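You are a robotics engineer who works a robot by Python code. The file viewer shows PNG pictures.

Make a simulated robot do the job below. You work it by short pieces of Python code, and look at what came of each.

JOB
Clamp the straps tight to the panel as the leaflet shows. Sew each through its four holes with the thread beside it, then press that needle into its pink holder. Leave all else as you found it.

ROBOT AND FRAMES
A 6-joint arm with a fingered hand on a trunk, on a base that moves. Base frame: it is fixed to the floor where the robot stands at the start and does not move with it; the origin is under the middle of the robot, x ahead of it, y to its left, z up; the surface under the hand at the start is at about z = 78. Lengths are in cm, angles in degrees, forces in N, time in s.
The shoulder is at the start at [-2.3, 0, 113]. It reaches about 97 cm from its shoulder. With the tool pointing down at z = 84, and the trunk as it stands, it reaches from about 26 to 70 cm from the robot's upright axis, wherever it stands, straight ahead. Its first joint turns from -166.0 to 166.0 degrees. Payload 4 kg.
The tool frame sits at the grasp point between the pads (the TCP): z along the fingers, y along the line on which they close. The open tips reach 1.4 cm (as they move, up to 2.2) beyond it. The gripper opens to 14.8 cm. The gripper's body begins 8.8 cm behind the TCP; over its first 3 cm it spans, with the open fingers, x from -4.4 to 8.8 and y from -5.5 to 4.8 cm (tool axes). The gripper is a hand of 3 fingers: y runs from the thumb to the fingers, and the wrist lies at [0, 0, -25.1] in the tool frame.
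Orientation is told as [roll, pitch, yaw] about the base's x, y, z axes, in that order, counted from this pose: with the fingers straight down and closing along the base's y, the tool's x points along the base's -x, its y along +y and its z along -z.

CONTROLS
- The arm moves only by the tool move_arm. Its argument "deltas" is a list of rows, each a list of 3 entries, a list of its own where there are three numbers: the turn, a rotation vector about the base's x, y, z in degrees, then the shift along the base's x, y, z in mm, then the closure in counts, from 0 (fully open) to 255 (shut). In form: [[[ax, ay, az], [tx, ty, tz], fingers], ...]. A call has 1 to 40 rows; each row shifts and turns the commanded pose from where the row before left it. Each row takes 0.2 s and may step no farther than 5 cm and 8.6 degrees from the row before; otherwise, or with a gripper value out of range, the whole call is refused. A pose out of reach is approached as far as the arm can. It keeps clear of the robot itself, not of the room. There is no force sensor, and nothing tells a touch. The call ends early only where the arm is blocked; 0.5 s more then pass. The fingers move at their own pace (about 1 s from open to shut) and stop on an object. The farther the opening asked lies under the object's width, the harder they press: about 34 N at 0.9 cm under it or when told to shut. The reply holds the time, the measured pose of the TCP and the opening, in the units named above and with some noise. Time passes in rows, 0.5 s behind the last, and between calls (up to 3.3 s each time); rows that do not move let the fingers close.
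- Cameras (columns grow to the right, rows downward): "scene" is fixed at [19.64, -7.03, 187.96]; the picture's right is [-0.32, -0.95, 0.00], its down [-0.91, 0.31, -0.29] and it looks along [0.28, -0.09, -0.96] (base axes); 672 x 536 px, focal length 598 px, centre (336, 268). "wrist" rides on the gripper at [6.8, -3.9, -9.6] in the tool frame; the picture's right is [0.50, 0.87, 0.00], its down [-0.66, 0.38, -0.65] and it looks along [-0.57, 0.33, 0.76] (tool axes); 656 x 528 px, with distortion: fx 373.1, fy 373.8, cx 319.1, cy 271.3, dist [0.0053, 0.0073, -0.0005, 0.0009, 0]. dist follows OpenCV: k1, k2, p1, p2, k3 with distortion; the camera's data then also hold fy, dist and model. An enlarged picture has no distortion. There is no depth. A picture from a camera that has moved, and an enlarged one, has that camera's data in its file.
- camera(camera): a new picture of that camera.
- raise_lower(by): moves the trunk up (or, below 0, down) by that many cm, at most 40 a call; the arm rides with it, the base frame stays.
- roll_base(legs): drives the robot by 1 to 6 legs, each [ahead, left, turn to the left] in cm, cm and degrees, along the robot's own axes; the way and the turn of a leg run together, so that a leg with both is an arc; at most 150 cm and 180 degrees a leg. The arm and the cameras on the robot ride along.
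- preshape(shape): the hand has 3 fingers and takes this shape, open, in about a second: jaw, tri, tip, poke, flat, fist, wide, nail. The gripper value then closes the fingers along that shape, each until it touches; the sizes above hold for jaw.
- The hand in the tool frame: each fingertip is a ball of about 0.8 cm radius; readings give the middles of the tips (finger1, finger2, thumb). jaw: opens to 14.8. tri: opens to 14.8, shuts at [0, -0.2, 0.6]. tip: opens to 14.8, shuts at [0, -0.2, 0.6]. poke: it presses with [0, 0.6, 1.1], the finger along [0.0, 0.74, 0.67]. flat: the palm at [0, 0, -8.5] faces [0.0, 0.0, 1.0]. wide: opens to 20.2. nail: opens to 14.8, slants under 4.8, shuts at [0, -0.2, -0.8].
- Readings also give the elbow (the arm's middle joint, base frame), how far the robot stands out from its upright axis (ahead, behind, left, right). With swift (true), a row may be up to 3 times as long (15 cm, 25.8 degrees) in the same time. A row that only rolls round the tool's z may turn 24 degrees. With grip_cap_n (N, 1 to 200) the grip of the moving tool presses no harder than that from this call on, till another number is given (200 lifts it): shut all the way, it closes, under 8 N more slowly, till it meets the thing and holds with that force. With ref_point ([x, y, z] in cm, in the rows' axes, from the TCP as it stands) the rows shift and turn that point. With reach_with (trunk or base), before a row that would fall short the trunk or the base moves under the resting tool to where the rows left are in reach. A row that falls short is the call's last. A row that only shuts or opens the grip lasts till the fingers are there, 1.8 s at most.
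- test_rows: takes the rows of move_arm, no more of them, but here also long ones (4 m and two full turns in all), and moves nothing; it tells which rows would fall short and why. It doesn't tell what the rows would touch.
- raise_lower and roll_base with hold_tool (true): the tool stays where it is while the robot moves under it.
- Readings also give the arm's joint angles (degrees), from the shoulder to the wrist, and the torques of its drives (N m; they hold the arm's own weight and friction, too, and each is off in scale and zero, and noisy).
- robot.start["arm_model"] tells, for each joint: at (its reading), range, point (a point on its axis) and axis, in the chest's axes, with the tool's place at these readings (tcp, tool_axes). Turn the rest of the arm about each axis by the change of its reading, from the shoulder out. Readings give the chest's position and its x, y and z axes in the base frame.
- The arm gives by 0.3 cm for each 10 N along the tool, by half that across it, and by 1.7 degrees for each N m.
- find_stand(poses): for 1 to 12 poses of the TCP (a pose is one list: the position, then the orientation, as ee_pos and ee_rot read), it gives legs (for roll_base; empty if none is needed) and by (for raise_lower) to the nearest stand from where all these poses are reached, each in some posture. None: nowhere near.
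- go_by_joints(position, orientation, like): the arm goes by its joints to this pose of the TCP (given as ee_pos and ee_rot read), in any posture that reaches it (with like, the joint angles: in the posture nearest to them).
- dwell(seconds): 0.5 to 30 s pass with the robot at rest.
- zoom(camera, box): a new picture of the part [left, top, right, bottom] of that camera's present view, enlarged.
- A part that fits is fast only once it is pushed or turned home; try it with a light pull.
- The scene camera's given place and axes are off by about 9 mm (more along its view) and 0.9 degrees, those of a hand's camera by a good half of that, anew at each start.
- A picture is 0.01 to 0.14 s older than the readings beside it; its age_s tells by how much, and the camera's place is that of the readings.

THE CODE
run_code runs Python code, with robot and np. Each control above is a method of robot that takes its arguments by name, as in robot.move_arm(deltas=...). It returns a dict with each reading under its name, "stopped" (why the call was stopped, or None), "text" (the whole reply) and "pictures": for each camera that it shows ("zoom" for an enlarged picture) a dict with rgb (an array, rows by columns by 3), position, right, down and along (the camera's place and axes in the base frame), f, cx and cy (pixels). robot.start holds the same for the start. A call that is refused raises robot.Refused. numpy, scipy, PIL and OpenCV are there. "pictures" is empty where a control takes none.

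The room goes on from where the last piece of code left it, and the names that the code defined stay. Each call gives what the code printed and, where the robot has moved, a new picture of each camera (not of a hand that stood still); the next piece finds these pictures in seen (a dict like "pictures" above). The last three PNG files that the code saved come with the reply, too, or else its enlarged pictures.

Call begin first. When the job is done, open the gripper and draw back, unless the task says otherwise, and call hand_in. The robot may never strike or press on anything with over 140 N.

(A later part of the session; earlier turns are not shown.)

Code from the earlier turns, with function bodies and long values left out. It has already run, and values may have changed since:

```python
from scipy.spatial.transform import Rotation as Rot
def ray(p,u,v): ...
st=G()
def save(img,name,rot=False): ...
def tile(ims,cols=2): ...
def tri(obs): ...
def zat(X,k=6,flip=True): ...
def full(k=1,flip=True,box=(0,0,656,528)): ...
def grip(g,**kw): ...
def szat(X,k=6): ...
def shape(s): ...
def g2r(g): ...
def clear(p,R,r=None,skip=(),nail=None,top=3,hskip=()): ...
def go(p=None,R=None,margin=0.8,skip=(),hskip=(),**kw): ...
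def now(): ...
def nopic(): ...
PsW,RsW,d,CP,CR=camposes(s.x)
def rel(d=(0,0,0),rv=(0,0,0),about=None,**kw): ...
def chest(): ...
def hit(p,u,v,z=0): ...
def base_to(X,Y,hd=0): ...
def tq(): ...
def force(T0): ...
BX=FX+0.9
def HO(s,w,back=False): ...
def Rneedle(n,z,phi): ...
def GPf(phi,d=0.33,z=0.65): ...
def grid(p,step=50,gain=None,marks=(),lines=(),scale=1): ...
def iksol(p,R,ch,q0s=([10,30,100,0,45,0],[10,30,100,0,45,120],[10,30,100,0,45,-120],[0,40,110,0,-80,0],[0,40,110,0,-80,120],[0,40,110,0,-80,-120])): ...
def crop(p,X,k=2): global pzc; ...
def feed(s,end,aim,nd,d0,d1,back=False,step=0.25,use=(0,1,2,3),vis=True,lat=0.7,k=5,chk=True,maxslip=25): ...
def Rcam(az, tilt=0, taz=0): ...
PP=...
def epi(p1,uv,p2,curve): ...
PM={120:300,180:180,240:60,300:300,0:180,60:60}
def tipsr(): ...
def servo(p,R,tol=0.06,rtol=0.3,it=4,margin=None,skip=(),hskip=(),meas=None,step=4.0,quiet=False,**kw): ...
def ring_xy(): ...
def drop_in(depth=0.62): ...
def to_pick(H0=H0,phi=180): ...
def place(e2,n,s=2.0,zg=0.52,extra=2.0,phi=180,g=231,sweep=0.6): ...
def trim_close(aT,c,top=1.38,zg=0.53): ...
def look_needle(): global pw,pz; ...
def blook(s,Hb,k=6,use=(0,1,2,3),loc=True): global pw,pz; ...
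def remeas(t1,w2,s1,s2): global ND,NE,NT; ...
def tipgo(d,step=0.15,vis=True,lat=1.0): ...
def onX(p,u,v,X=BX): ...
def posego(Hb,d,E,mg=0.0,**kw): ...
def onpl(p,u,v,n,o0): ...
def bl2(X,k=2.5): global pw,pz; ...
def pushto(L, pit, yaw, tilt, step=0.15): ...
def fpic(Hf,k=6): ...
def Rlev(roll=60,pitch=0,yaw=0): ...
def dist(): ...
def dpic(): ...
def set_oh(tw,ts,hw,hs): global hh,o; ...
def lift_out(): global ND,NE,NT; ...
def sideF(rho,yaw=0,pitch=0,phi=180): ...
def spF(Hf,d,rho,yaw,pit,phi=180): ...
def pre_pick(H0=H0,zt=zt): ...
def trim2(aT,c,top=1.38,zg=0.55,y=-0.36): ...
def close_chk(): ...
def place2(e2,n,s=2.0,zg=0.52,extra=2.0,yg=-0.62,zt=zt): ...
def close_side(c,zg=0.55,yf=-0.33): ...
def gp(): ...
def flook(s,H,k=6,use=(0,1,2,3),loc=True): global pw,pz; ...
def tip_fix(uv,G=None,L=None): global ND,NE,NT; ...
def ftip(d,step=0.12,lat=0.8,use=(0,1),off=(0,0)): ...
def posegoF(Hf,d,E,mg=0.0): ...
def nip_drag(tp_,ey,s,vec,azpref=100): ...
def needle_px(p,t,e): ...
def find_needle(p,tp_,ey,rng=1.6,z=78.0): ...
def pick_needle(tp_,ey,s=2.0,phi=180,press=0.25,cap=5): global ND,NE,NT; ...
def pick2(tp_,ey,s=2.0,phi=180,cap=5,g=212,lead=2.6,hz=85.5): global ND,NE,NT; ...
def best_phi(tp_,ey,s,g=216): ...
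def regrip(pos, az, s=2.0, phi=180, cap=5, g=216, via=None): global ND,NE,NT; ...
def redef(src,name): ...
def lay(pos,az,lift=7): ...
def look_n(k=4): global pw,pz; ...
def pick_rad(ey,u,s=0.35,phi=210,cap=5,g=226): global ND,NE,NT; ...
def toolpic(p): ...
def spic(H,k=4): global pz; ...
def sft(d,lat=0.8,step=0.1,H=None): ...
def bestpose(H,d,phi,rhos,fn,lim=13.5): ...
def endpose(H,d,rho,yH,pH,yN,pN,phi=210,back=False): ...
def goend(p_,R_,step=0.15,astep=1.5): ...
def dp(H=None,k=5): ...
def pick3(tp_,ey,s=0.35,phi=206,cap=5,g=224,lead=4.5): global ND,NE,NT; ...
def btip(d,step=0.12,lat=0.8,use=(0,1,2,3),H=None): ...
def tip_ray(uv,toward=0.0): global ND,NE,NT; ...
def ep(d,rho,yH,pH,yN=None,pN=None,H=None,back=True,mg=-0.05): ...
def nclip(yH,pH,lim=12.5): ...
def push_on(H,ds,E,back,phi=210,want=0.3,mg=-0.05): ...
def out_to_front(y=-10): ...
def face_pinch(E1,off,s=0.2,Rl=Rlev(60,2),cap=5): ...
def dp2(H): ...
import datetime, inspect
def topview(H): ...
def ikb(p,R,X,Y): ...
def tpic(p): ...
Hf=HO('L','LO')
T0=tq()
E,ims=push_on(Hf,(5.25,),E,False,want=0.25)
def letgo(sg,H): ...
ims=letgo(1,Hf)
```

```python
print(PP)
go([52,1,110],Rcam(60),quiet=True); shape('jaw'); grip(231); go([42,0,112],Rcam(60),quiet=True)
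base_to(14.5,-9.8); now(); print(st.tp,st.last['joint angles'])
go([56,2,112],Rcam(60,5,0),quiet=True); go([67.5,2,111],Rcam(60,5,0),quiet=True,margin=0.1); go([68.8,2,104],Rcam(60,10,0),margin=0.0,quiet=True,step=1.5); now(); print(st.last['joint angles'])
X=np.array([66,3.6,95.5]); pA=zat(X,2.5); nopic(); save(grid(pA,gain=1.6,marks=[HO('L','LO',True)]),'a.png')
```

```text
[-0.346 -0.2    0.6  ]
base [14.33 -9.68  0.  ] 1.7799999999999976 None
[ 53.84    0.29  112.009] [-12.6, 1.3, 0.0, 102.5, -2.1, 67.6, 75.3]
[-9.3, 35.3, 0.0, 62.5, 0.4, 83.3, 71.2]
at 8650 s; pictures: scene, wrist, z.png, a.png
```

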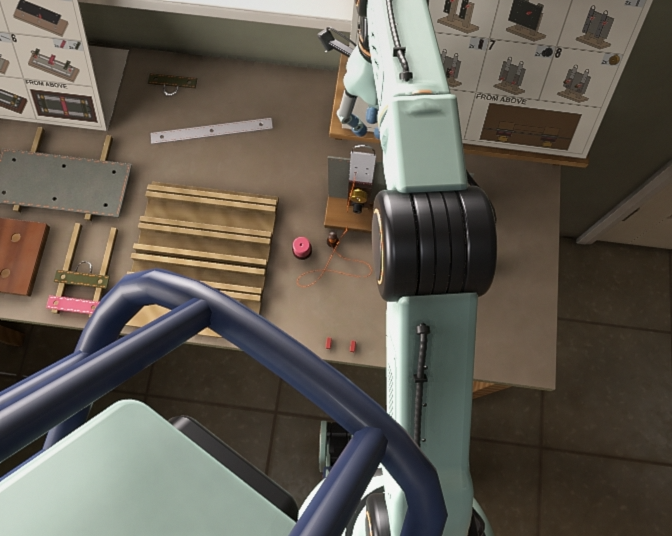

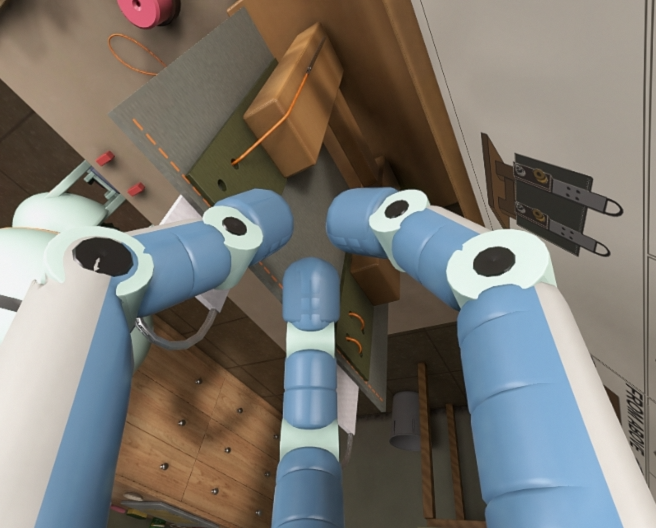

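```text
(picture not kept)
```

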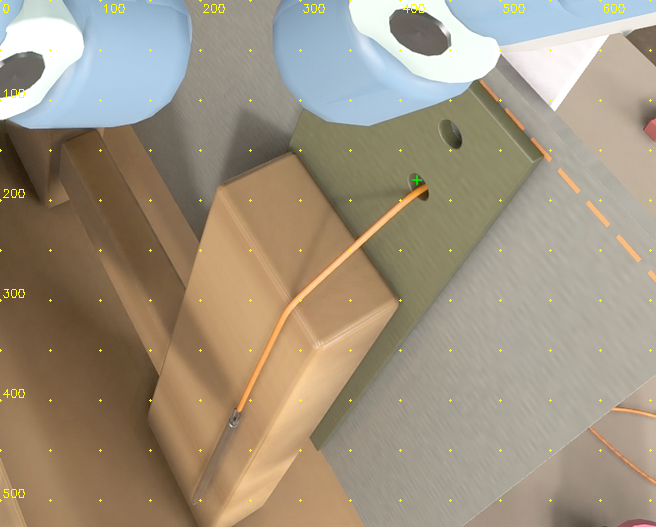

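```python
Pe=hit(pA,289,312,94.62); o_,d_=ray(pA,426,187); Ph=o_+d_*(BX-o_[0])/d_[0]; print(Pe,Ph)
o_,d_=ray(pA,236,412); print('eye',o_+d_*(66.75-o_[0])/d_[0]); o_,d_=ray(pA,195,503); print('tip',o_+d_*(66.75-o_[0])/d_[0])
for f in (0.5,0.65,0.8):
    c=Ph+(Pe-Ph)*f
    for tilt in (10,15,19,23):
        Rp=Rcam(60,tilt,0); print(f,tilt,c.round(2),'jaw',clear(c-Rp@PP,Rp,r=g2r(231),nail=False,top=2),'nail',clear(c-Rp@np.array([0,-0.1,-0.4]),Rp,r=g2r(235),nail=True,top=1))
```

```text
[66.82   3.809 94.62 ] [64.53   3.837 97.67 ]
eye [66.75   3.69  88.588]
tip [66.75   3.8   81.196]
0.5 10 [65.68  3.82 96.15] jaw [(-0.79, 'SL', 'palm'), (-0.59, 'GL', 'f21')] nail [(-1.02, 'PJ', 'f21')]
0.5 15 [65.68  3.82 96.15] jaw [(-0.25, 'GL', 'f21'), (-0.04, 'PJ', 'f21')] nail [(-1.0, 'GL', 'f22')]
0.5 19 [65.68  3.82 96.15] jaw [(-0.19, 'GL', 'f2tip'), (0.11, 'PJ', 'f2tip')] nail [(-0.9, 'GL', 'f21')]
0.5 23 [65.68  3.82 96.15] jaw [(-0.18, 'GL', 'f2tip'), (0.12, 'PJ', 'f2tip')] nail [(-0.78, 'GL', 'f22')]
0.65 10 [66.02  3.82 95.69] jaw [(-0.45, 'SL', 'palm'), (-0.28, 'GL', 'f21')] nail [(-0.97, 'SL', 'palm')]
0.65 15 [66.02  3.82 95.69] jaw [(0.09, 'GL', 'f21'), (0.25, 'postL', 'f2tip')] nail [(-0.7, 'GL', 'f21')]
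0.65 19 [66.02  3.82 95.69] jaw [(0.15, 'GL', 'f2tip'), (0.28, 'postL', 'f2tip')] nail [(-0.56, 'GL', 'f21')]
0.65 23 [66.02  3.82 95.69] jaw [(0.16, 'GL', 'f2tip'), (0.3, 'postL', 'f2tip')] nail [(-0.44, 'GL', 'f22')]
0.8 10 [66.36  3.81 95.23] jaw [(-0.25, 'postL', 'f2tip'), (-0.11, 'SL', 'palm')] nail [(-0.62, 'PJ', 'f21')]
0.8 15 [66.36  3.81 95.23] jaw [(-0.21, 'postL', 'f2tip'), (0.43, 'GL', 'f21')] nail [(-0.36, 'GL', 'f21')]
0.8 19 [66.36  3.81 95.23] jaw [(-0.18, 'postL', 'f2tip'), (0.5, 'GL', 'f2tip')] nail [(-0.21, 'GL', 'f21')]
0.8 23 [66.36  3.81 95.23] jaw [(-0.15, 'postL', 'f2tip'), (0.51, 'GL', 'f2tip')] nail [(-0.1, 'GL', 'f22')]
at 8650 s; pictures: none, as the robot has not moved
```

```python
Rp=Rcam(60,19,0); c=Ph+(Pe-Ph)*0.66; tgt=c-Rp@PP
go(tgt+Rp@[0,0,-3.0],Rp,margin=0.0,quiet=True,step=1); servo(tgt+Rp@[0,0,-1.6],Rp,it=2,step=0.5); mk=[Ph,c,Pe]; a0=grid(zat(c,3),gain=1.5,marks=mk)
servo(tgt,Rp,it=2,step=0.3); a1=grid(zat(c,3),gain=1.5,marks=mk); print(tipsr()); nopic(); save(tile([a0,a1]),'a.png')
```

```text
servo 2 at [66.98  3.92 97.53] err [ 0.16 -0.11  0.08] [-0.01 -0.01  0.  ] w 1.33
servo 2 at [66.75  3.78 96.05] err [-0.14  0.04  0.05] [ 0.   -0.02 -0.06] w 1.33
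([1.48, 1.43, 1.56], [0.62, 0.53, 0.67])
at 8662 s; pictures: scene, wrist, z.png, a.png
```

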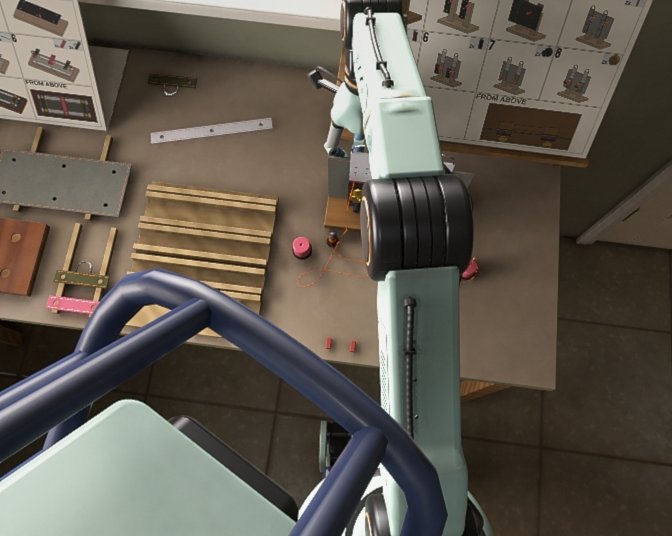

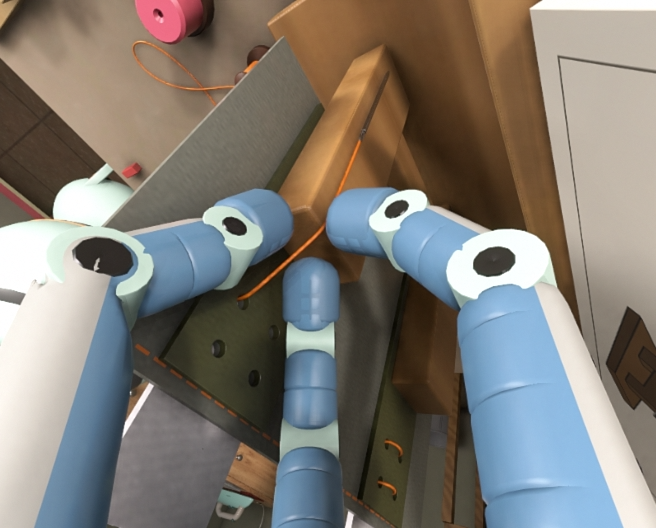

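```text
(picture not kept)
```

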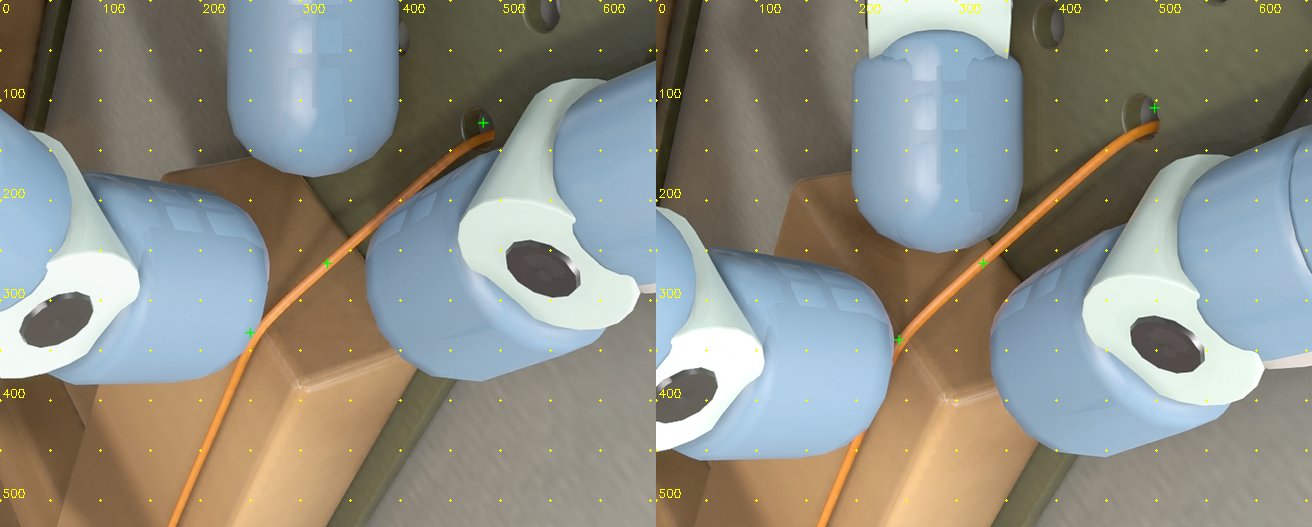

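```python
grip(255,grip_cap_n=6); robot.dwell(seconds=0.6); now(); print(tipsr())
rel([1.0,0.5,1.5],step=0.3); rel([0.8,2.0,2.5],step=0.5); now(); print(st.tp,tipsr()); nopic(); save(grid(full(),gain=1.5),'a.png')
```

```text
([0.62, 0.61, 0.48], [0.69, 0.74, 0.72])
[ 68.53    6.165 100.183] ([0.57, 0.56, 0.49], [0.79, 0.87, 0.81])
at 8672 s; pictures: scene, wrist, z.png, a.png
```

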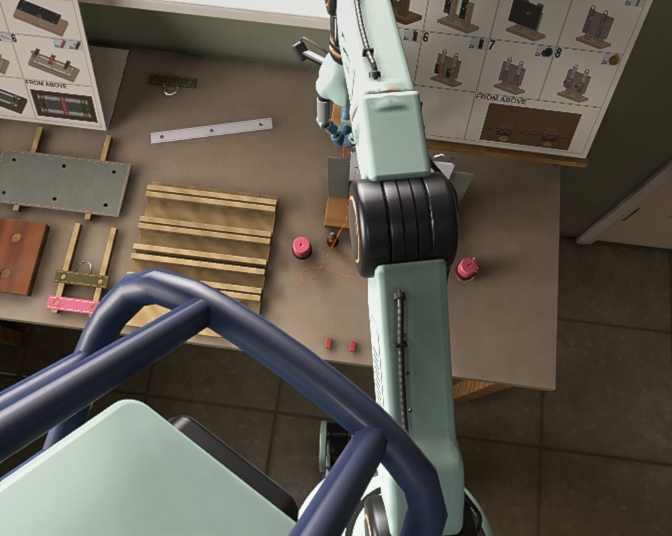

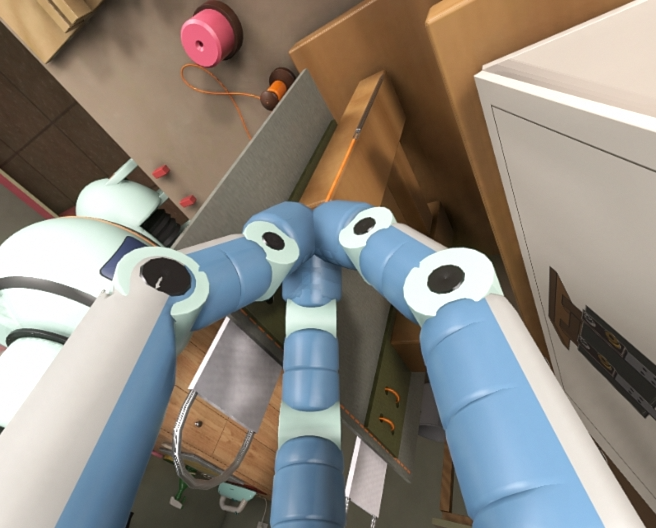

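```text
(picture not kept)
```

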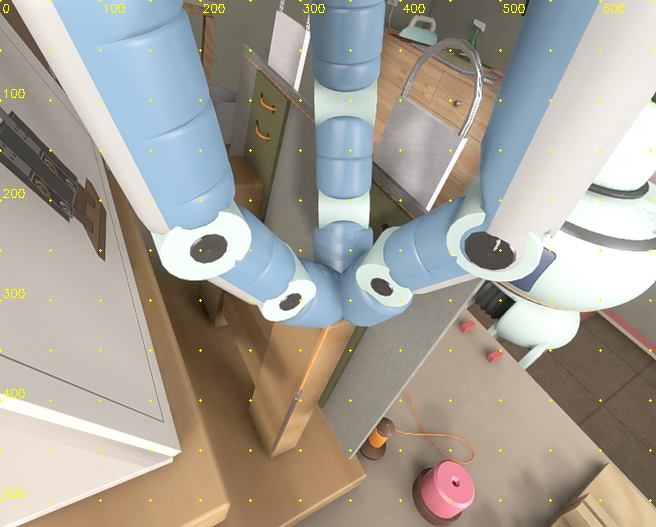

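```python
grip(237); tgt=np.array([66.35,3.8,95.98]); Rp=Rcam(60,21,0); print(clear(tgt,Rp))
go(tgt+Rp@[0,0,-3.0],Rp,margin=0.0,quiet=True,step=1); servo(tgt+Rp@[0,0,-2.2],Rp,it=1,step=0.5); mk=[Ph,c,Pe]; pB=zat(c+[0,0,-1],2.5); a0=grid(pB,gain=1.5,marks=mk); print(tipsr()); nopic(); save(a0,'a.png')
```

```text
[(-0.05, 'postL', 'f1tip'), (-0.01, 'GL', 'f2tip'), (0.29, 'PJ', 'f2tip')]
servo 1 at [67.12  3.76 98.1 ] err [ 0.02  0.04 -0.06] [ 0.12  0.06 -0.03] w 1.08
([1.31, 1.25, 1.25], [0.62, 0.51, 0.63])
at 8677 s; pictures: scene, wrist, z.png, a.png
```

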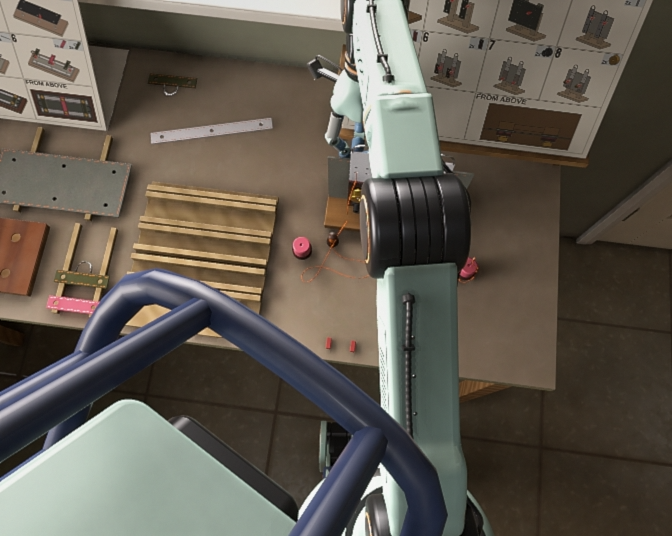

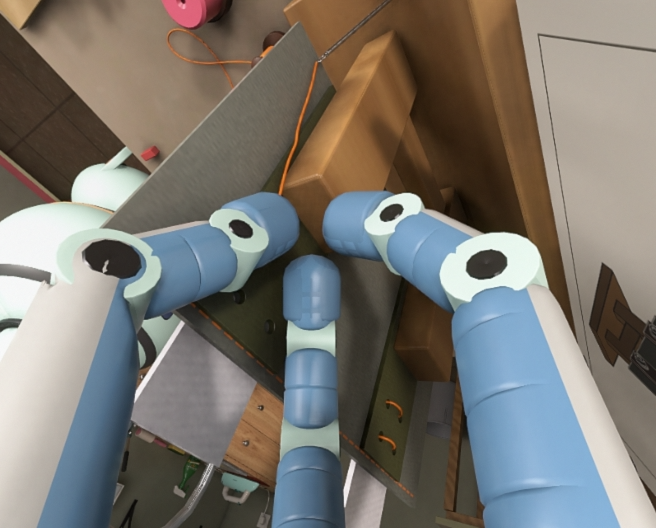

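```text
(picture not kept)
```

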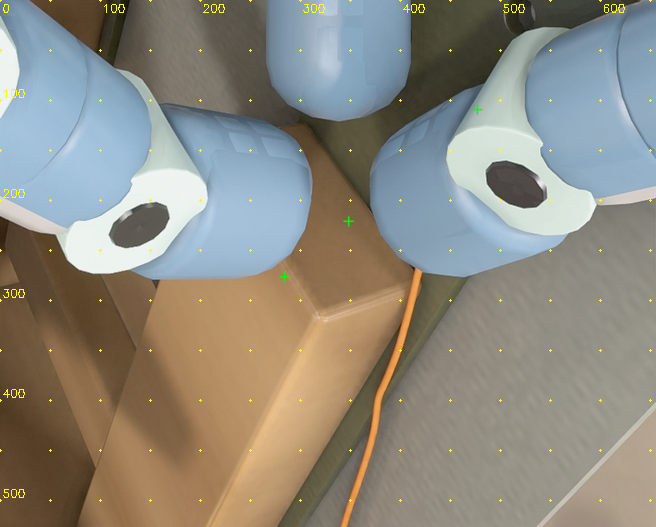

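```python
pA=full(); go([68.5,6,101],Rcam(60,12,0),margin=0.1,quiet=True,step=1.5); go([68.5,11,98],Rcam(75,5,0),margin=0.1,quiet=True,step=1.5); robot.dwell(seconds=0.5); now(); pB=full(); print(st.last['joint angles']); nopic(); save(tile([grid(pA,gain=1.5),grid(pB,gain=1.5)]),'a.png')
```

```text
[-17.8, 38.1, 0.0, 67.4, -0.9, 71.1, 65.1]
at 8685 s; pictures: scene, wrist, z.png, a.png
```

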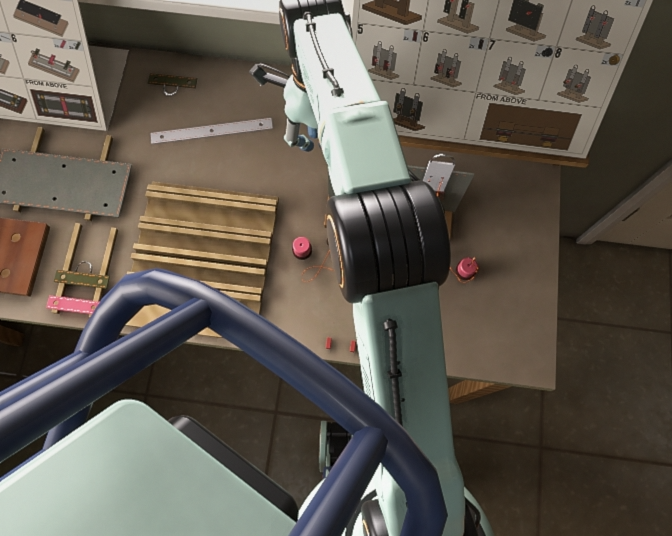

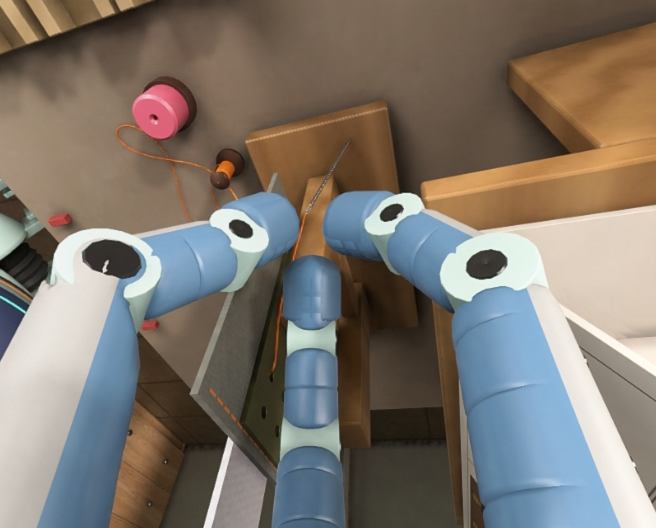

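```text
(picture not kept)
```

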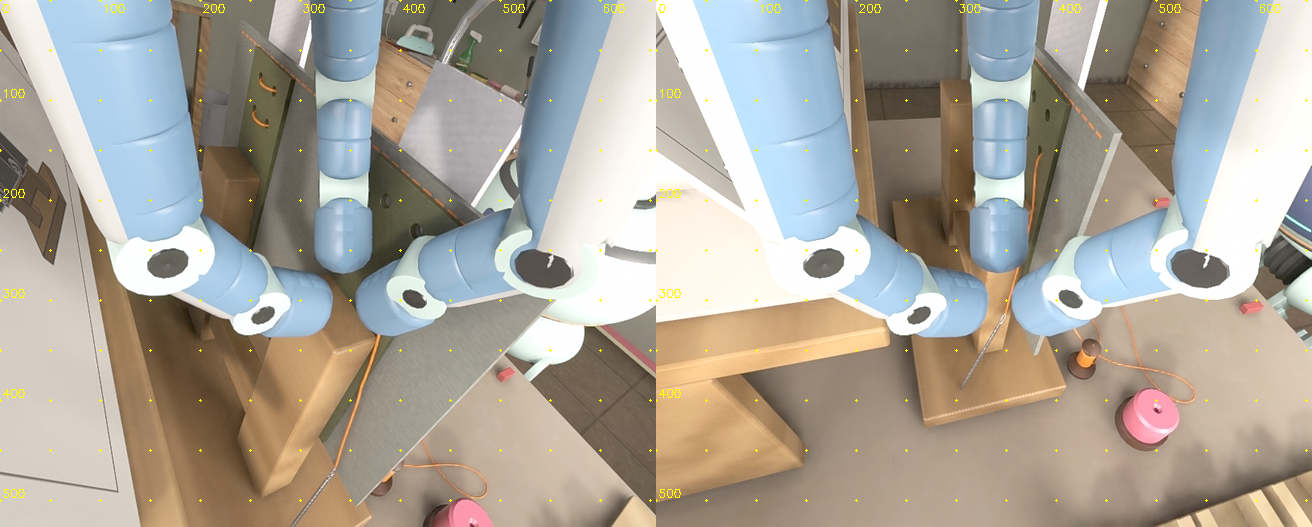

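```python
eye,er=tri([(pA,334,470),(pB,347,316)]); tip=hit(pB,307,389,79.75); print(eye,er,tip,np.linalg.norm(tip-eye))
for uv in ((377,337),(360,392),(345,440)): print(epi(pA,uv,pB,[(383,155),(378,190),(372,230),(360,280),(347,316)]))
u=(tip-eye)/np.linalg.norm(tip-eye); res=[]
for s in (1,2,3,4,5):
    c=eye+u*s
    for az in range(0,360,30):
        for tilt in (20,35,50):
            for taz in (50,70,90):
                R_=Rcam(az,tilt,taz); cl=clear(c-R_@np.array([0,0,0.7]),R_,r=1.7,nail=False,top=1)[0]; res.append((cl[0],s,az,tilt,taz,cl[1:],round(abs(R_[:,2]@u),2)))
res.sort(reverse=True); print(*res[:14],sep='\n')
```

```text
[66.151  7.033 89.044] [0.129, 0.129] [68.221  7.055 79.75 ] 9.521790561129599
(array([64.762,  4.691, 94.827]), [0.004, 0.004])
(array([65.124,  5.547, 92.402]), [0.009, 0.009])
(array([65.703,  6.461, 90.502]), [0.006, 0.006])
(0.48, 5, 330, 50, 90, ('postL', 'f1tip'), np.float64(0.63))
(0.48, 5, 210, 50, 90, ('postL', 'thtip'), np.float64(0.63))
(0.48, 5, 90, 50, 90, ('postL', 'f2tip'), np.float64(0.63))
(0.4, 5, 210, 50, 70, ('legL', 'f21'), np.float64(0.57))
(0.4, 5, 90, 50, 70, ('legL', 'f11'), np.float64(0.57))
(0.17, 5, 210, 35, 90, ('postL', 'thtip'), np.float64(0.8))
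(0.17, 5, 90, 35, 90, ('postL', 'f2tip'), np.float64(0.8))
(0.16, 4, 210, 50, 70, ('PJ', 'f1tip'), np.float64(0.57))
(0.16, 4, 90, 50, 70, ('PJ', 'thtip'), np.float64(0.57))
(0.13, 4, 330, 50, 70, ('riser', 'cam'), np.float64(0.57))
(0.04, 4, 210, 35, 70, ('PJ', 'f1tip'), np.float64(0.76))
(0.04, 4, 90, 35, 70, ('PJ', 'thtip'), np.float64(0.76))
(-0.02, 3, 330, 50, 70, ('PJ', 'f2tip'), np.float64(0.57))
(-0.02, 3, 210, 50, 70, ('PJ', 'f1tip'), np.float64(0.57))
at 8685 s; pictures: none, as the robot has not moved
```

```python
robot.dwell(seconds=2); now(); X=np.array([66.5,6,86]); pA=zat(X,2)
go([67,15,94],Rcam(90,25,90),margin=0.3,quiet=True,step=1.5); robot.dwell(seconds=0.7); now(); pB=zat(X,2); print(st.last['joint angles']); nopic(); save(tile([grid(pA,gain=1.3),grid(pB,gain=1.3)]),'a.png')
```

```text
[-31.2, 48.2, 0.0, 60.4, -25.6, 79.7, 71.5]
at 8694 s; pictures: scene, wrist, z.png, a.png
```

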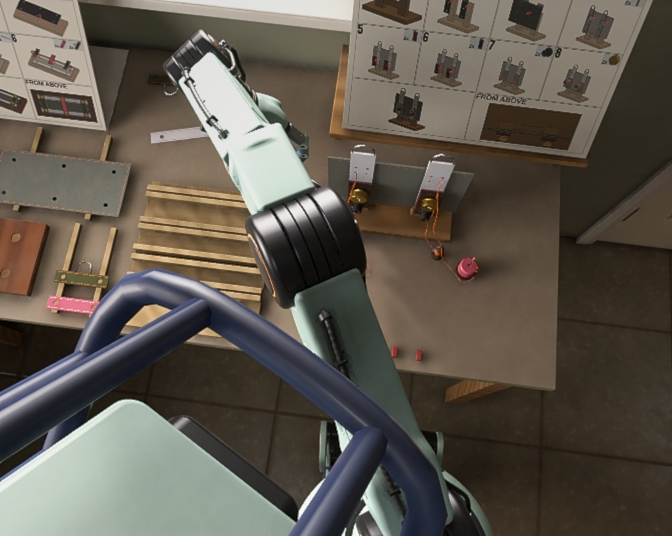

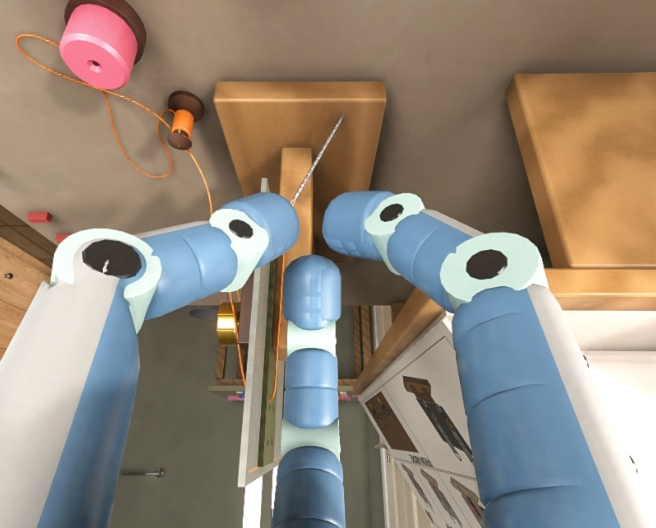

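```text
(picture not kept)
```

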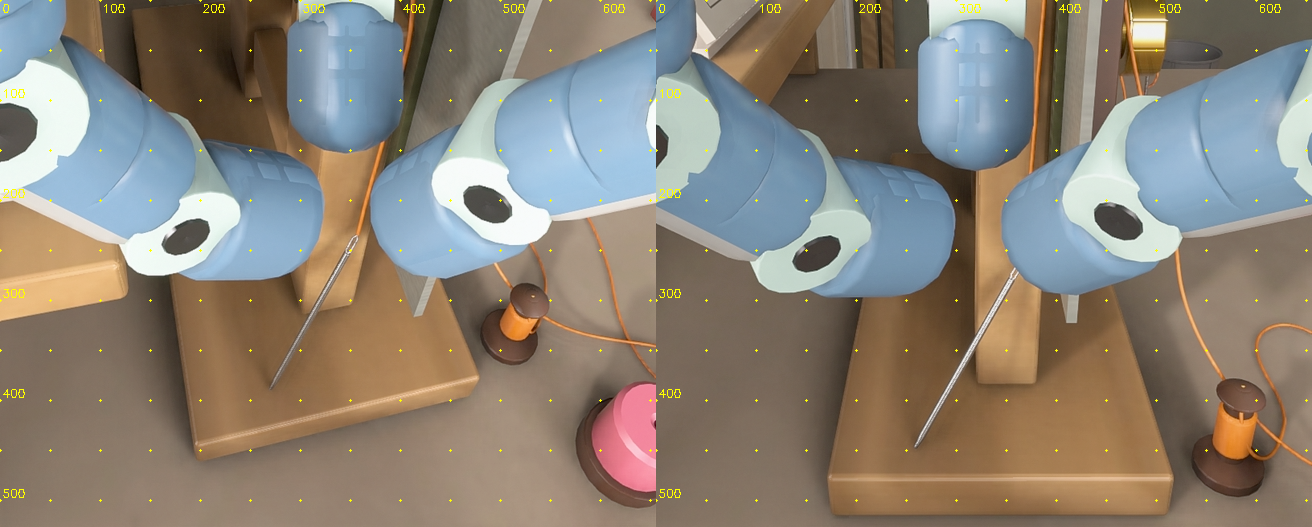

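```python
sh,er=tri([(pA,347,254),(pB,355,278)]); tip,er2=tri([(pA,271,388),(pB,260,447)]); print(sh,er,tip,er2,np.linalg.norm(tip-sh))
u=(tip-sh)/np.linalg.norm(tip-sh); eye=tip-7.1*u; print(u,eye); res=[]
for nail in (True,False):
  res=[]
  for s in (1,2,3,4,5):
    c=eye+u*s
    for az in range(0,360,30):
        for tilt in (45,55,65,75):
            for taz in (60,75,90):
                R_=Rcam(az,tilt,taz); cl=clear(c-R_@np.array([0,0,-0.7 if nail else 0.7]),R_,r=1.7,nail=nail,top=1)[0]; res.append((cl[0],s,az,tilt,taz,cl[1:],round(abs(R_[:,2]@u),2),round(np.degrees(np.arctan2((R_.T@u)[1],(R_.T@u)[0]))%360)))
  res.sort(reverse=True); print(*res[:10],sep='\n')
```

```text
[65.487  5.178 84.89 ] [0.046, 0.046] [68.508  7.164 79.593] [0.168, 0.168] 6.413163250074633
[ 0.471  0.31  -0.826] [65.164  4.965 85.457]
(-0.0, 3, 240, 55, 90, ('postL', 'thtip'), np.float64(0.22), 149)
(-0.0, 3, 120, 55, 90, ('postL', 'f2tip'), np.float64(0.22), 29)
(-0.0, 3, 0, 55, 90, ('postL', 'f1tip'), np.float64(0.22), 269)
(-0.02, 3, 120, 45, 90, ('postL', 'f2tip'), np.float64(0.37), 30)
(-0.02, 3, 0, 45, 90, ('postL', 'f1tip'), np.float64(0.37), 270)
(-0.07, 3, 240, 55, 75, ('jigbase', 'f22'), np.float64(0.13), 157)
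(-0.07, 3, 120, 55, 75, ('jigbase', 'f12'), np.float64(0.13), 37)
(-0.07, 3, 0, 55, 75, ('jigbase', 'th2'), np.float64(0.13), 277)
(-0.11, 4, 120, 45, 90, ('jigbase', 'f1tip'), np.float64(0.37), 30)
(-0.11, 4, 0, 45, 90, ('jigbase', 'thtip'), np.float64(0.37), 270)
(0.36, 3, 240, 75, 90, ('postL', 'thtip'), np.float64(0.09), 148)
(0.36, 3, 0, 75, 90, ('postL', 'f1tip'), np.float64(0.09), 268)
(0.32, 4, 330, 75, 90, ('postL', 'f1tip'), np.float64(0.09), 238)
(0.32, 4, 210, 75, 90, ('postL', 'thtip'), np.float64(0.09), 118)
(0.24, 3, 240, 75, 75, ('jigbase', 'f21'), np.float64(0.19), 157)
(0.24, 3, 0, 75, 75, ('jigbase', 'th1'), np.float64(0.19), 277)
(0.22, 4, 240, 55, 90, ('jigbase', 'f2tip'), np.float64(0.22), 149)
(0.22, 4, 0, 55, 90, ('jigbase', 'thtip'), np.float64(0.22), 269)
(0.21, 4, 120, 45, 90, ('PJ', 'th1'), np.float64(0.37), 30)
(0.21, 4, 0, 45, 90, ('PJ', 'f21'), np.float64(0.37), 270)
at 8694 s; pictures: none, as the robot has not moved
```

```python
for nail in (True,False):
  res=[]
  for s in (2.5,3,3.5,4,4.5):
    c=eye+u*s
    for ph in (0,60,120,180,240,300):
        for tilt in (35,45,55,65):
            for taz in (70,90,110):
                z=-Rcam(0,tilt,taz)[:,2]*-1; R_=Rneedle(u,z,ph); p_=c-R_@(GPf(PM[ph],0.22,0)*[1,1,0]+[0,0,-0.5 if nail else 0.7]); cl=clear(p_,R_,r=1.5,nail=nail,top=1)[0]; res.append((cl[0],s,ph,tilt,taz,cl[1:],round(abs(R_[:,2]@u),2),round(np.linalg.norm(Rot.from_matrix(R_@st.tR.T).as_rotvec(degrees=True)))))
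  res.sort(reverse=True); print(*res[:8],sep='\n')
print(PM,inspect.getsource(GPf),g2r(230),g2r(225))
```

```text
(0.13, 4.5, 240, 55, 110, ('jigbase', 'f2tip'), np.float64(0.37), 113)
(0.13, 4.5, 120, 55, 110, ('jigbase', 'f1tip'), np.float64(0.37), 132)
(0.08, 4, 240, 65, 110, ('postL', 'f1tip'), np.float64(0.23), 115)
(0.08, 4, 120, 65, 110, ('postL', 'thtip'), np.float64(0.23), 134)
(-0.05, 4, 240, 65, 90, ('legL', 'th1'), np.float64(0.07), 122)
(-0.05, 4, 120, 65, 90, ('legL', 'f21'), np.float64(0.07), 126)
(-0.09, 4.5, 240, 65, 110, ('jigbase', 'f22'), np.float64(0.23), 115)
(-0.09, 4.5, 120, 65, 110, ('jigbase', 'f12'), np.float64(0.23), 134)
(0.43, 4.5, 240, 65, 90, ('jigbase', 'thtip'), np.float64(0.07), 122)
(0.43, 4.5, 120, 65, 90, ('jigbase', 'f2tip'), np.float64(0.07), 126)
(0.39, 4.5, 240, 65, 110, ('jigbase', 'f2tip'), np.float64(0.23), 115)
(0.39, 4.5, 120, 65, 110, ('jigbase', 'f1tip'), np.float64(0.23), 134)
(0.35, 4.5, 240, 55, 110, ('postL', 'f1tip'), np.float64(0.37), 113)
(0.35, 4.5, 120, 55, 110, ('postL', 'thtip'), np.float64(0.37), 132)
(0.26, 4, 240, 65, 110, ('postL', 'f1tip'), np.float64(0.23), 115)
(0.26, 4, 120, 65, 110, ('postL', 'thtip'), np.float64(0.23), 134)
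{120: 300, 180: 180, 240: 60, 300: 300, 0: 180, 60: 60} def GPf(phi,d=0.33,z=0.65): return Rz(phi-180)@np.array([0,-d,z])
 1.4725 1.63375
at 8694 s; pictures: none, as the robot has not moved
```

```python
z=Rcam(0,60,98)[:,2]
for ph in (240,120):
    R_=Rneedle(u,z,ph); p_=eye+u*4.5-R_@(GPf(PM[ph],0.22,0)*[1,1,0]+[0,0,0.7]); print(ph,clear(p_,R_,r=1.55),iksol(p_,R_,chest()),(R_@CP).round(1))
```

```text
240 [(0.36, 'postL', 'f1tip'), (0.46, 'jigbase', 'f2tip'), (1.39, 'legL', 'th1')] [([-33.0, 69.0, 56.0, -54.0, 90.0, -158.0], 14), ([-33.0, 69.0, 56.0, 126.0, -89.0, 22.0], 26)] [5.3 6.7 8.2]
120 [(0.36, 'postL', 'thtip'), (0.46, 'jigbase', 'f1tip'), (1.39, 'legL', 'f21')] [([-33.0, 69.0, 56.0, -54.0, 90.0, -38.0], 25), ([-33.0, 69.0, 56.0, 126.0, -89.0, 142.0], 26)] [-7.5  5.3  7.4]
at 8694 s; pictures: none, as the robot has not moved
```

```python
ph=120; R_=Rneedle(u,z,ph); GG=GPf(PM[ph],0.22,0)*[1,1,0]+[0,0,0.7]; p_=eye+u*4.5-R_@GG; grip(226)
go([66.5,17,91],R_,quiet=True,step=2,astep=7); go(p_-z*3,R_,quiet=True,step=1.5,margin=0.4); servo(p_-z*3,R_,it=1); print(st.last['joint angles'])
pC=zat(eye+u*4,2); nopic(); save(grid(pC,gain=1.3,marks=[eye,sh,eye+u*4.5,tip]),'a.png')
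```

```text
Traceback (most recent call last):
  File "code30", line 49, in go
    return mv(p,R,**kw)
  File "code12", line 3, in mv
    return move(None if pW is None else w2b(pW), None if RWt is None else RW@RWt, **kw)
  File "code6", line 18, in move
    r=send(rows_to(st.p,st.R,p,R,g,step,astep,n),**kw)
  File "code18", line 11, in send
    if 'every row is in reach' not in t: raise RuntimeError(t)
                                         ^^^^^^^^^^^^^^^^^^^^^
RuntimeError: would fall short: row 14 (row 14: joint 5 at its end (1 is at the shoulder); short by 0.3 cm and 7.0 degrees; another posture of the arm reaches the last pose; with reach_with the robot looks for a place from which the rows are in reach)
fingertips at the last pose, as now bent (base frame): [[65.9, -13.5, 89.9], [68.5, -14.3, 89.9], [66.8, -15.0, 92.0]]
at 8698 s; pictures: scene, wrist
```

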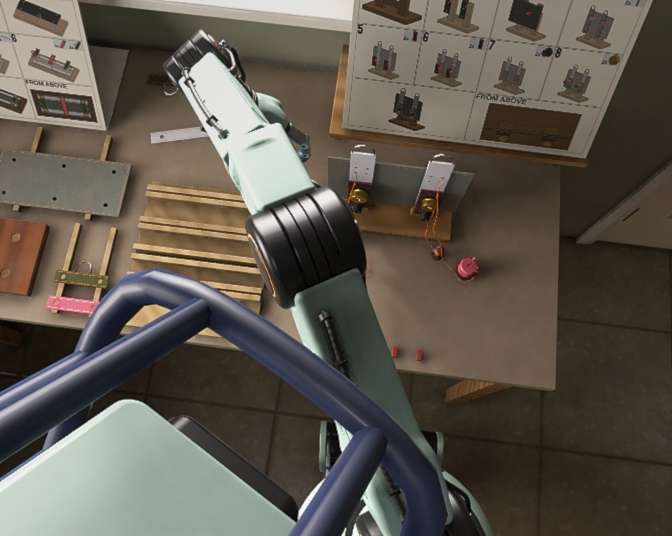

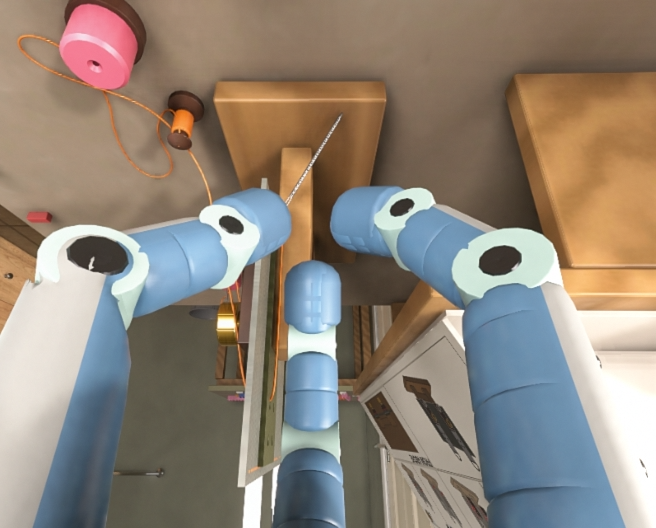

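```python
go([66.5,15,89],Rneedle(u,Rcam(0,35,98)[:,2],ph),quiet=True,step=2,astep=7); go(p_-z*3,R_,quiet=True,step=1.5,margin=0.4); servo(p_-z*3,R_,it=1); print(st.last['joint angles'])
pC=zat(eye+u*4,2); nopic(); save(grid(pC,gain=1.3,marks=[eye,sh,eye+u*4.5,tip]),'a.png')
```

```text
servo 1 at [67.02  9.61 83.75] err [ 0.01 -0.11 -0.06] [ 0.11 -0.13  0.03] w 1.56
[-35.0, 70.0, 0.0, 51.9, -53.2, 93.1, -39.7]
at 8710 s; pictures: scene, wrist, z.png, a.png
```

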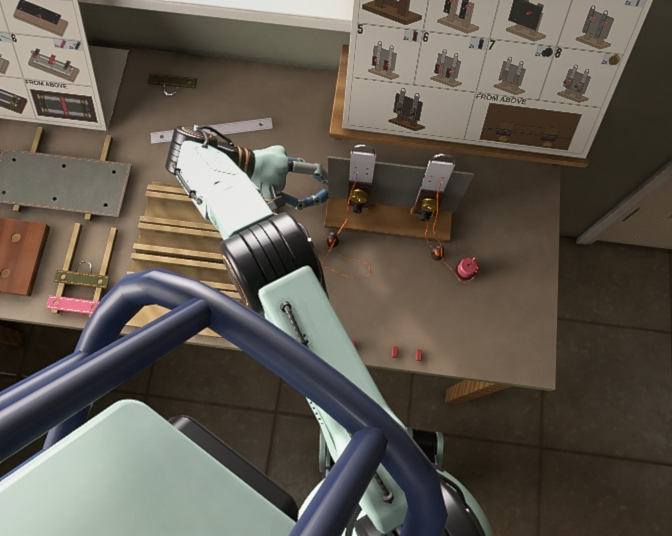

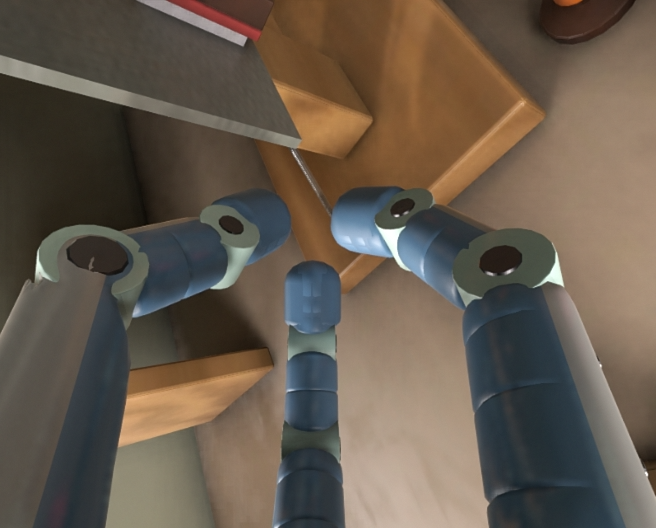

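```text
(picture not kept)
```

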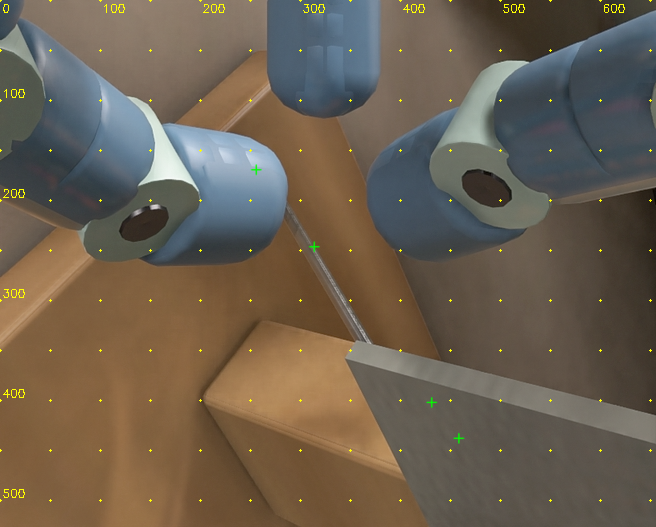

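```python
servo(p_+z*0.1,R_,it=1,step=0.4); a0=grid(zat(eye+u*4.5,3),gain=1.3,marks=[eye,sh,eye+u*4.5,tip])
grip(255,grip_cap_n=5); robot.dwell(seconds=0.5); now(); print(tipsr()); a1=grid(zat(eye+u*4.5,2),gain=1.3)
rel([0.3,2.0,1.2],step=0.3); rel([0.3,3.5,0.8],step=0.6); now(); print(tipsr()); a2=grid(full(),gain=1.3); a3=grid(szat(st.tp,5),gain=1.3); nopic(); save(tile([a0,a1,a2,a3]),'a.png')
```

```text
servo 1 at [67.25  6.93 82.18] err [ 0.15 -0.08 -0.04] [ 0.18 -0.12  0.1 ] w 1.56
([0.78, 0.73, 0.77], [0.58, 0.66, 0.61])
([0.78, 0.73, 0.77], [0.58, 0.66, 0.61])
at 8724 s; pictures: scene, wrist, z.png, a.png
```

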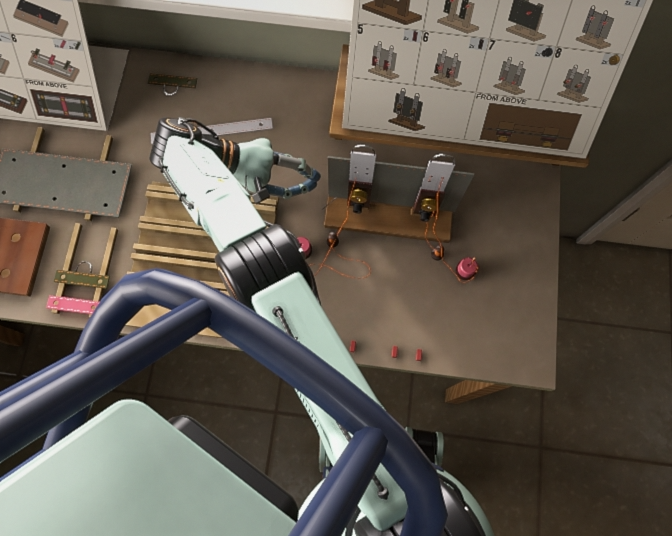

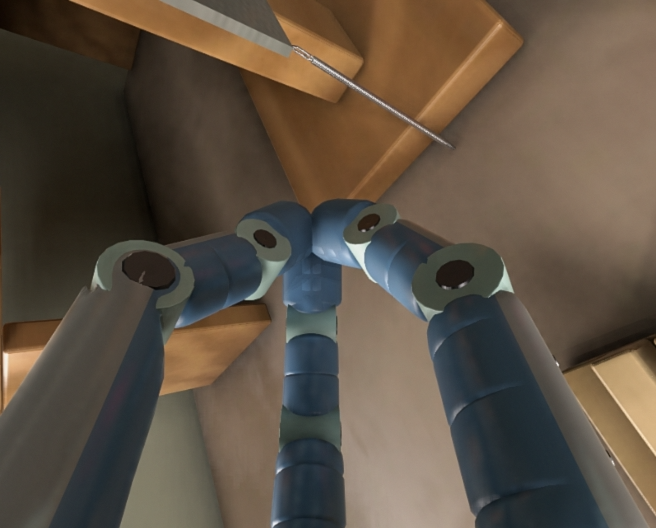

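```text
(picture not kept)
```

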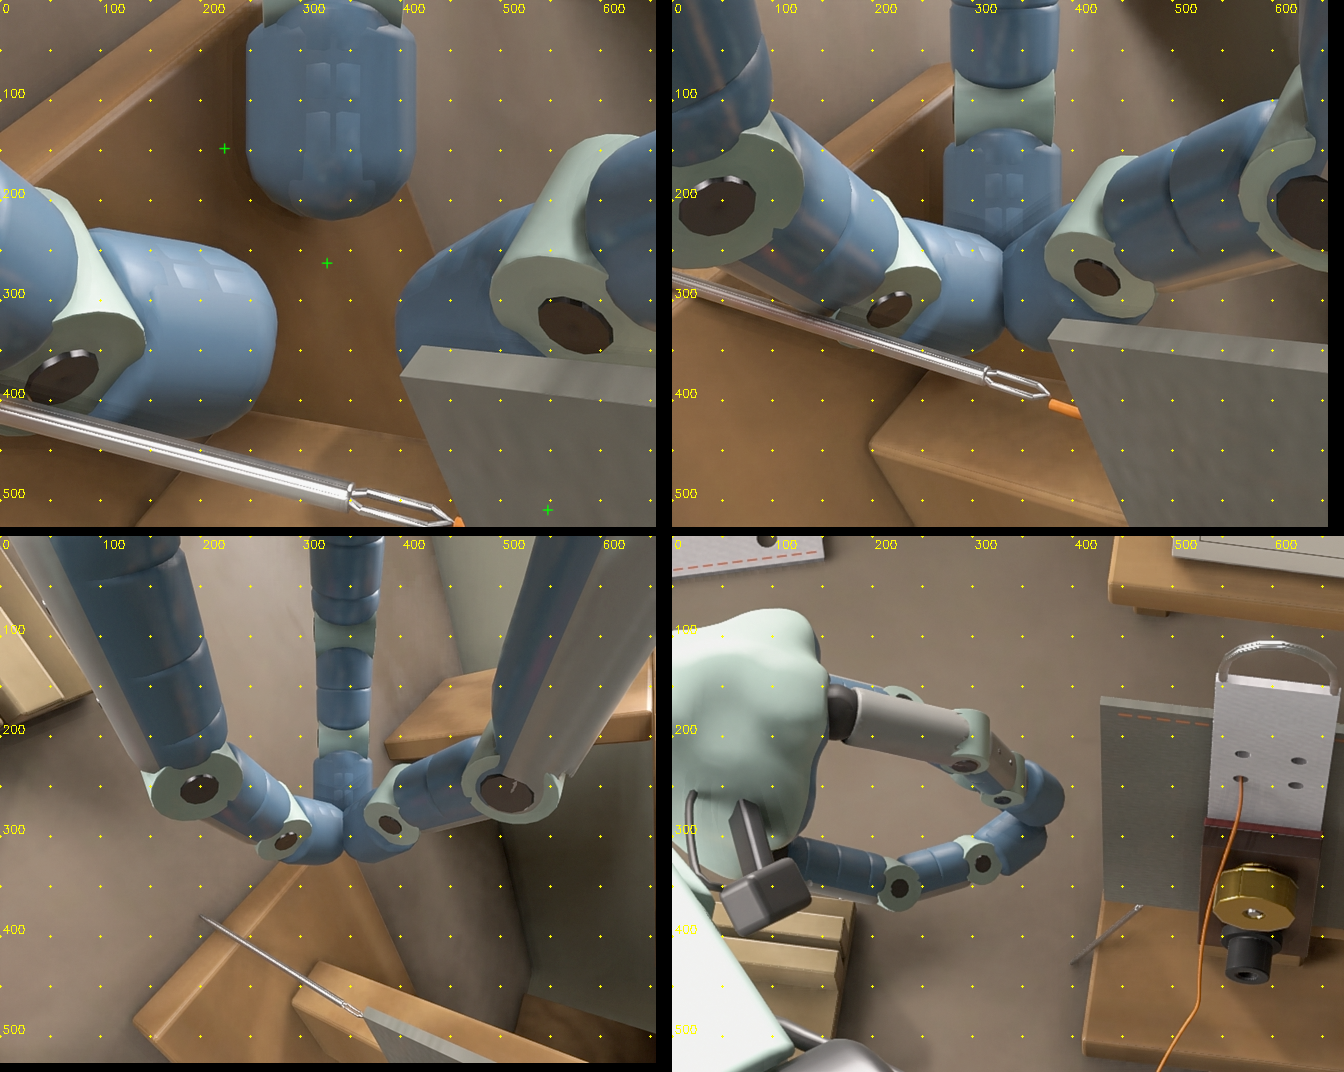

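```python
grip(226); robot.dwell(seconds=1); now(); X=np.array([64.5,7.5,81]); pw=zat(X,2); pz=crop(szat(X,6),X,2); nopic(); save(tile([grid(pw,gain=1.3),grid(pz,gain=1.3)]),'a.png')
```

```text
at 8731 s; pictures: scene, wrist, z.png, a.png
```

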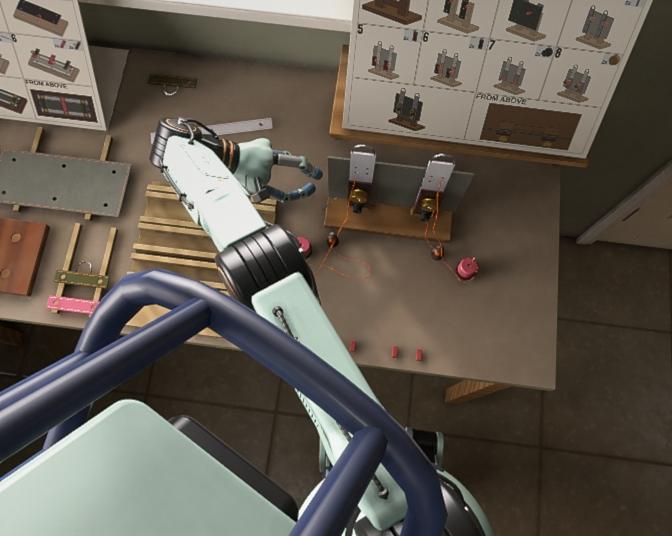

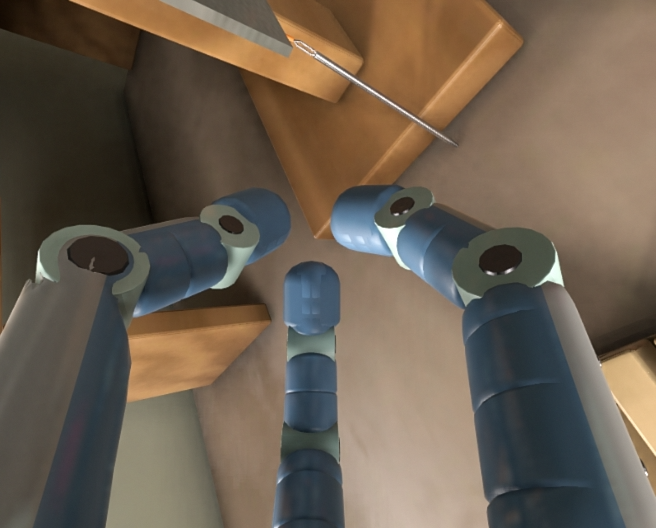

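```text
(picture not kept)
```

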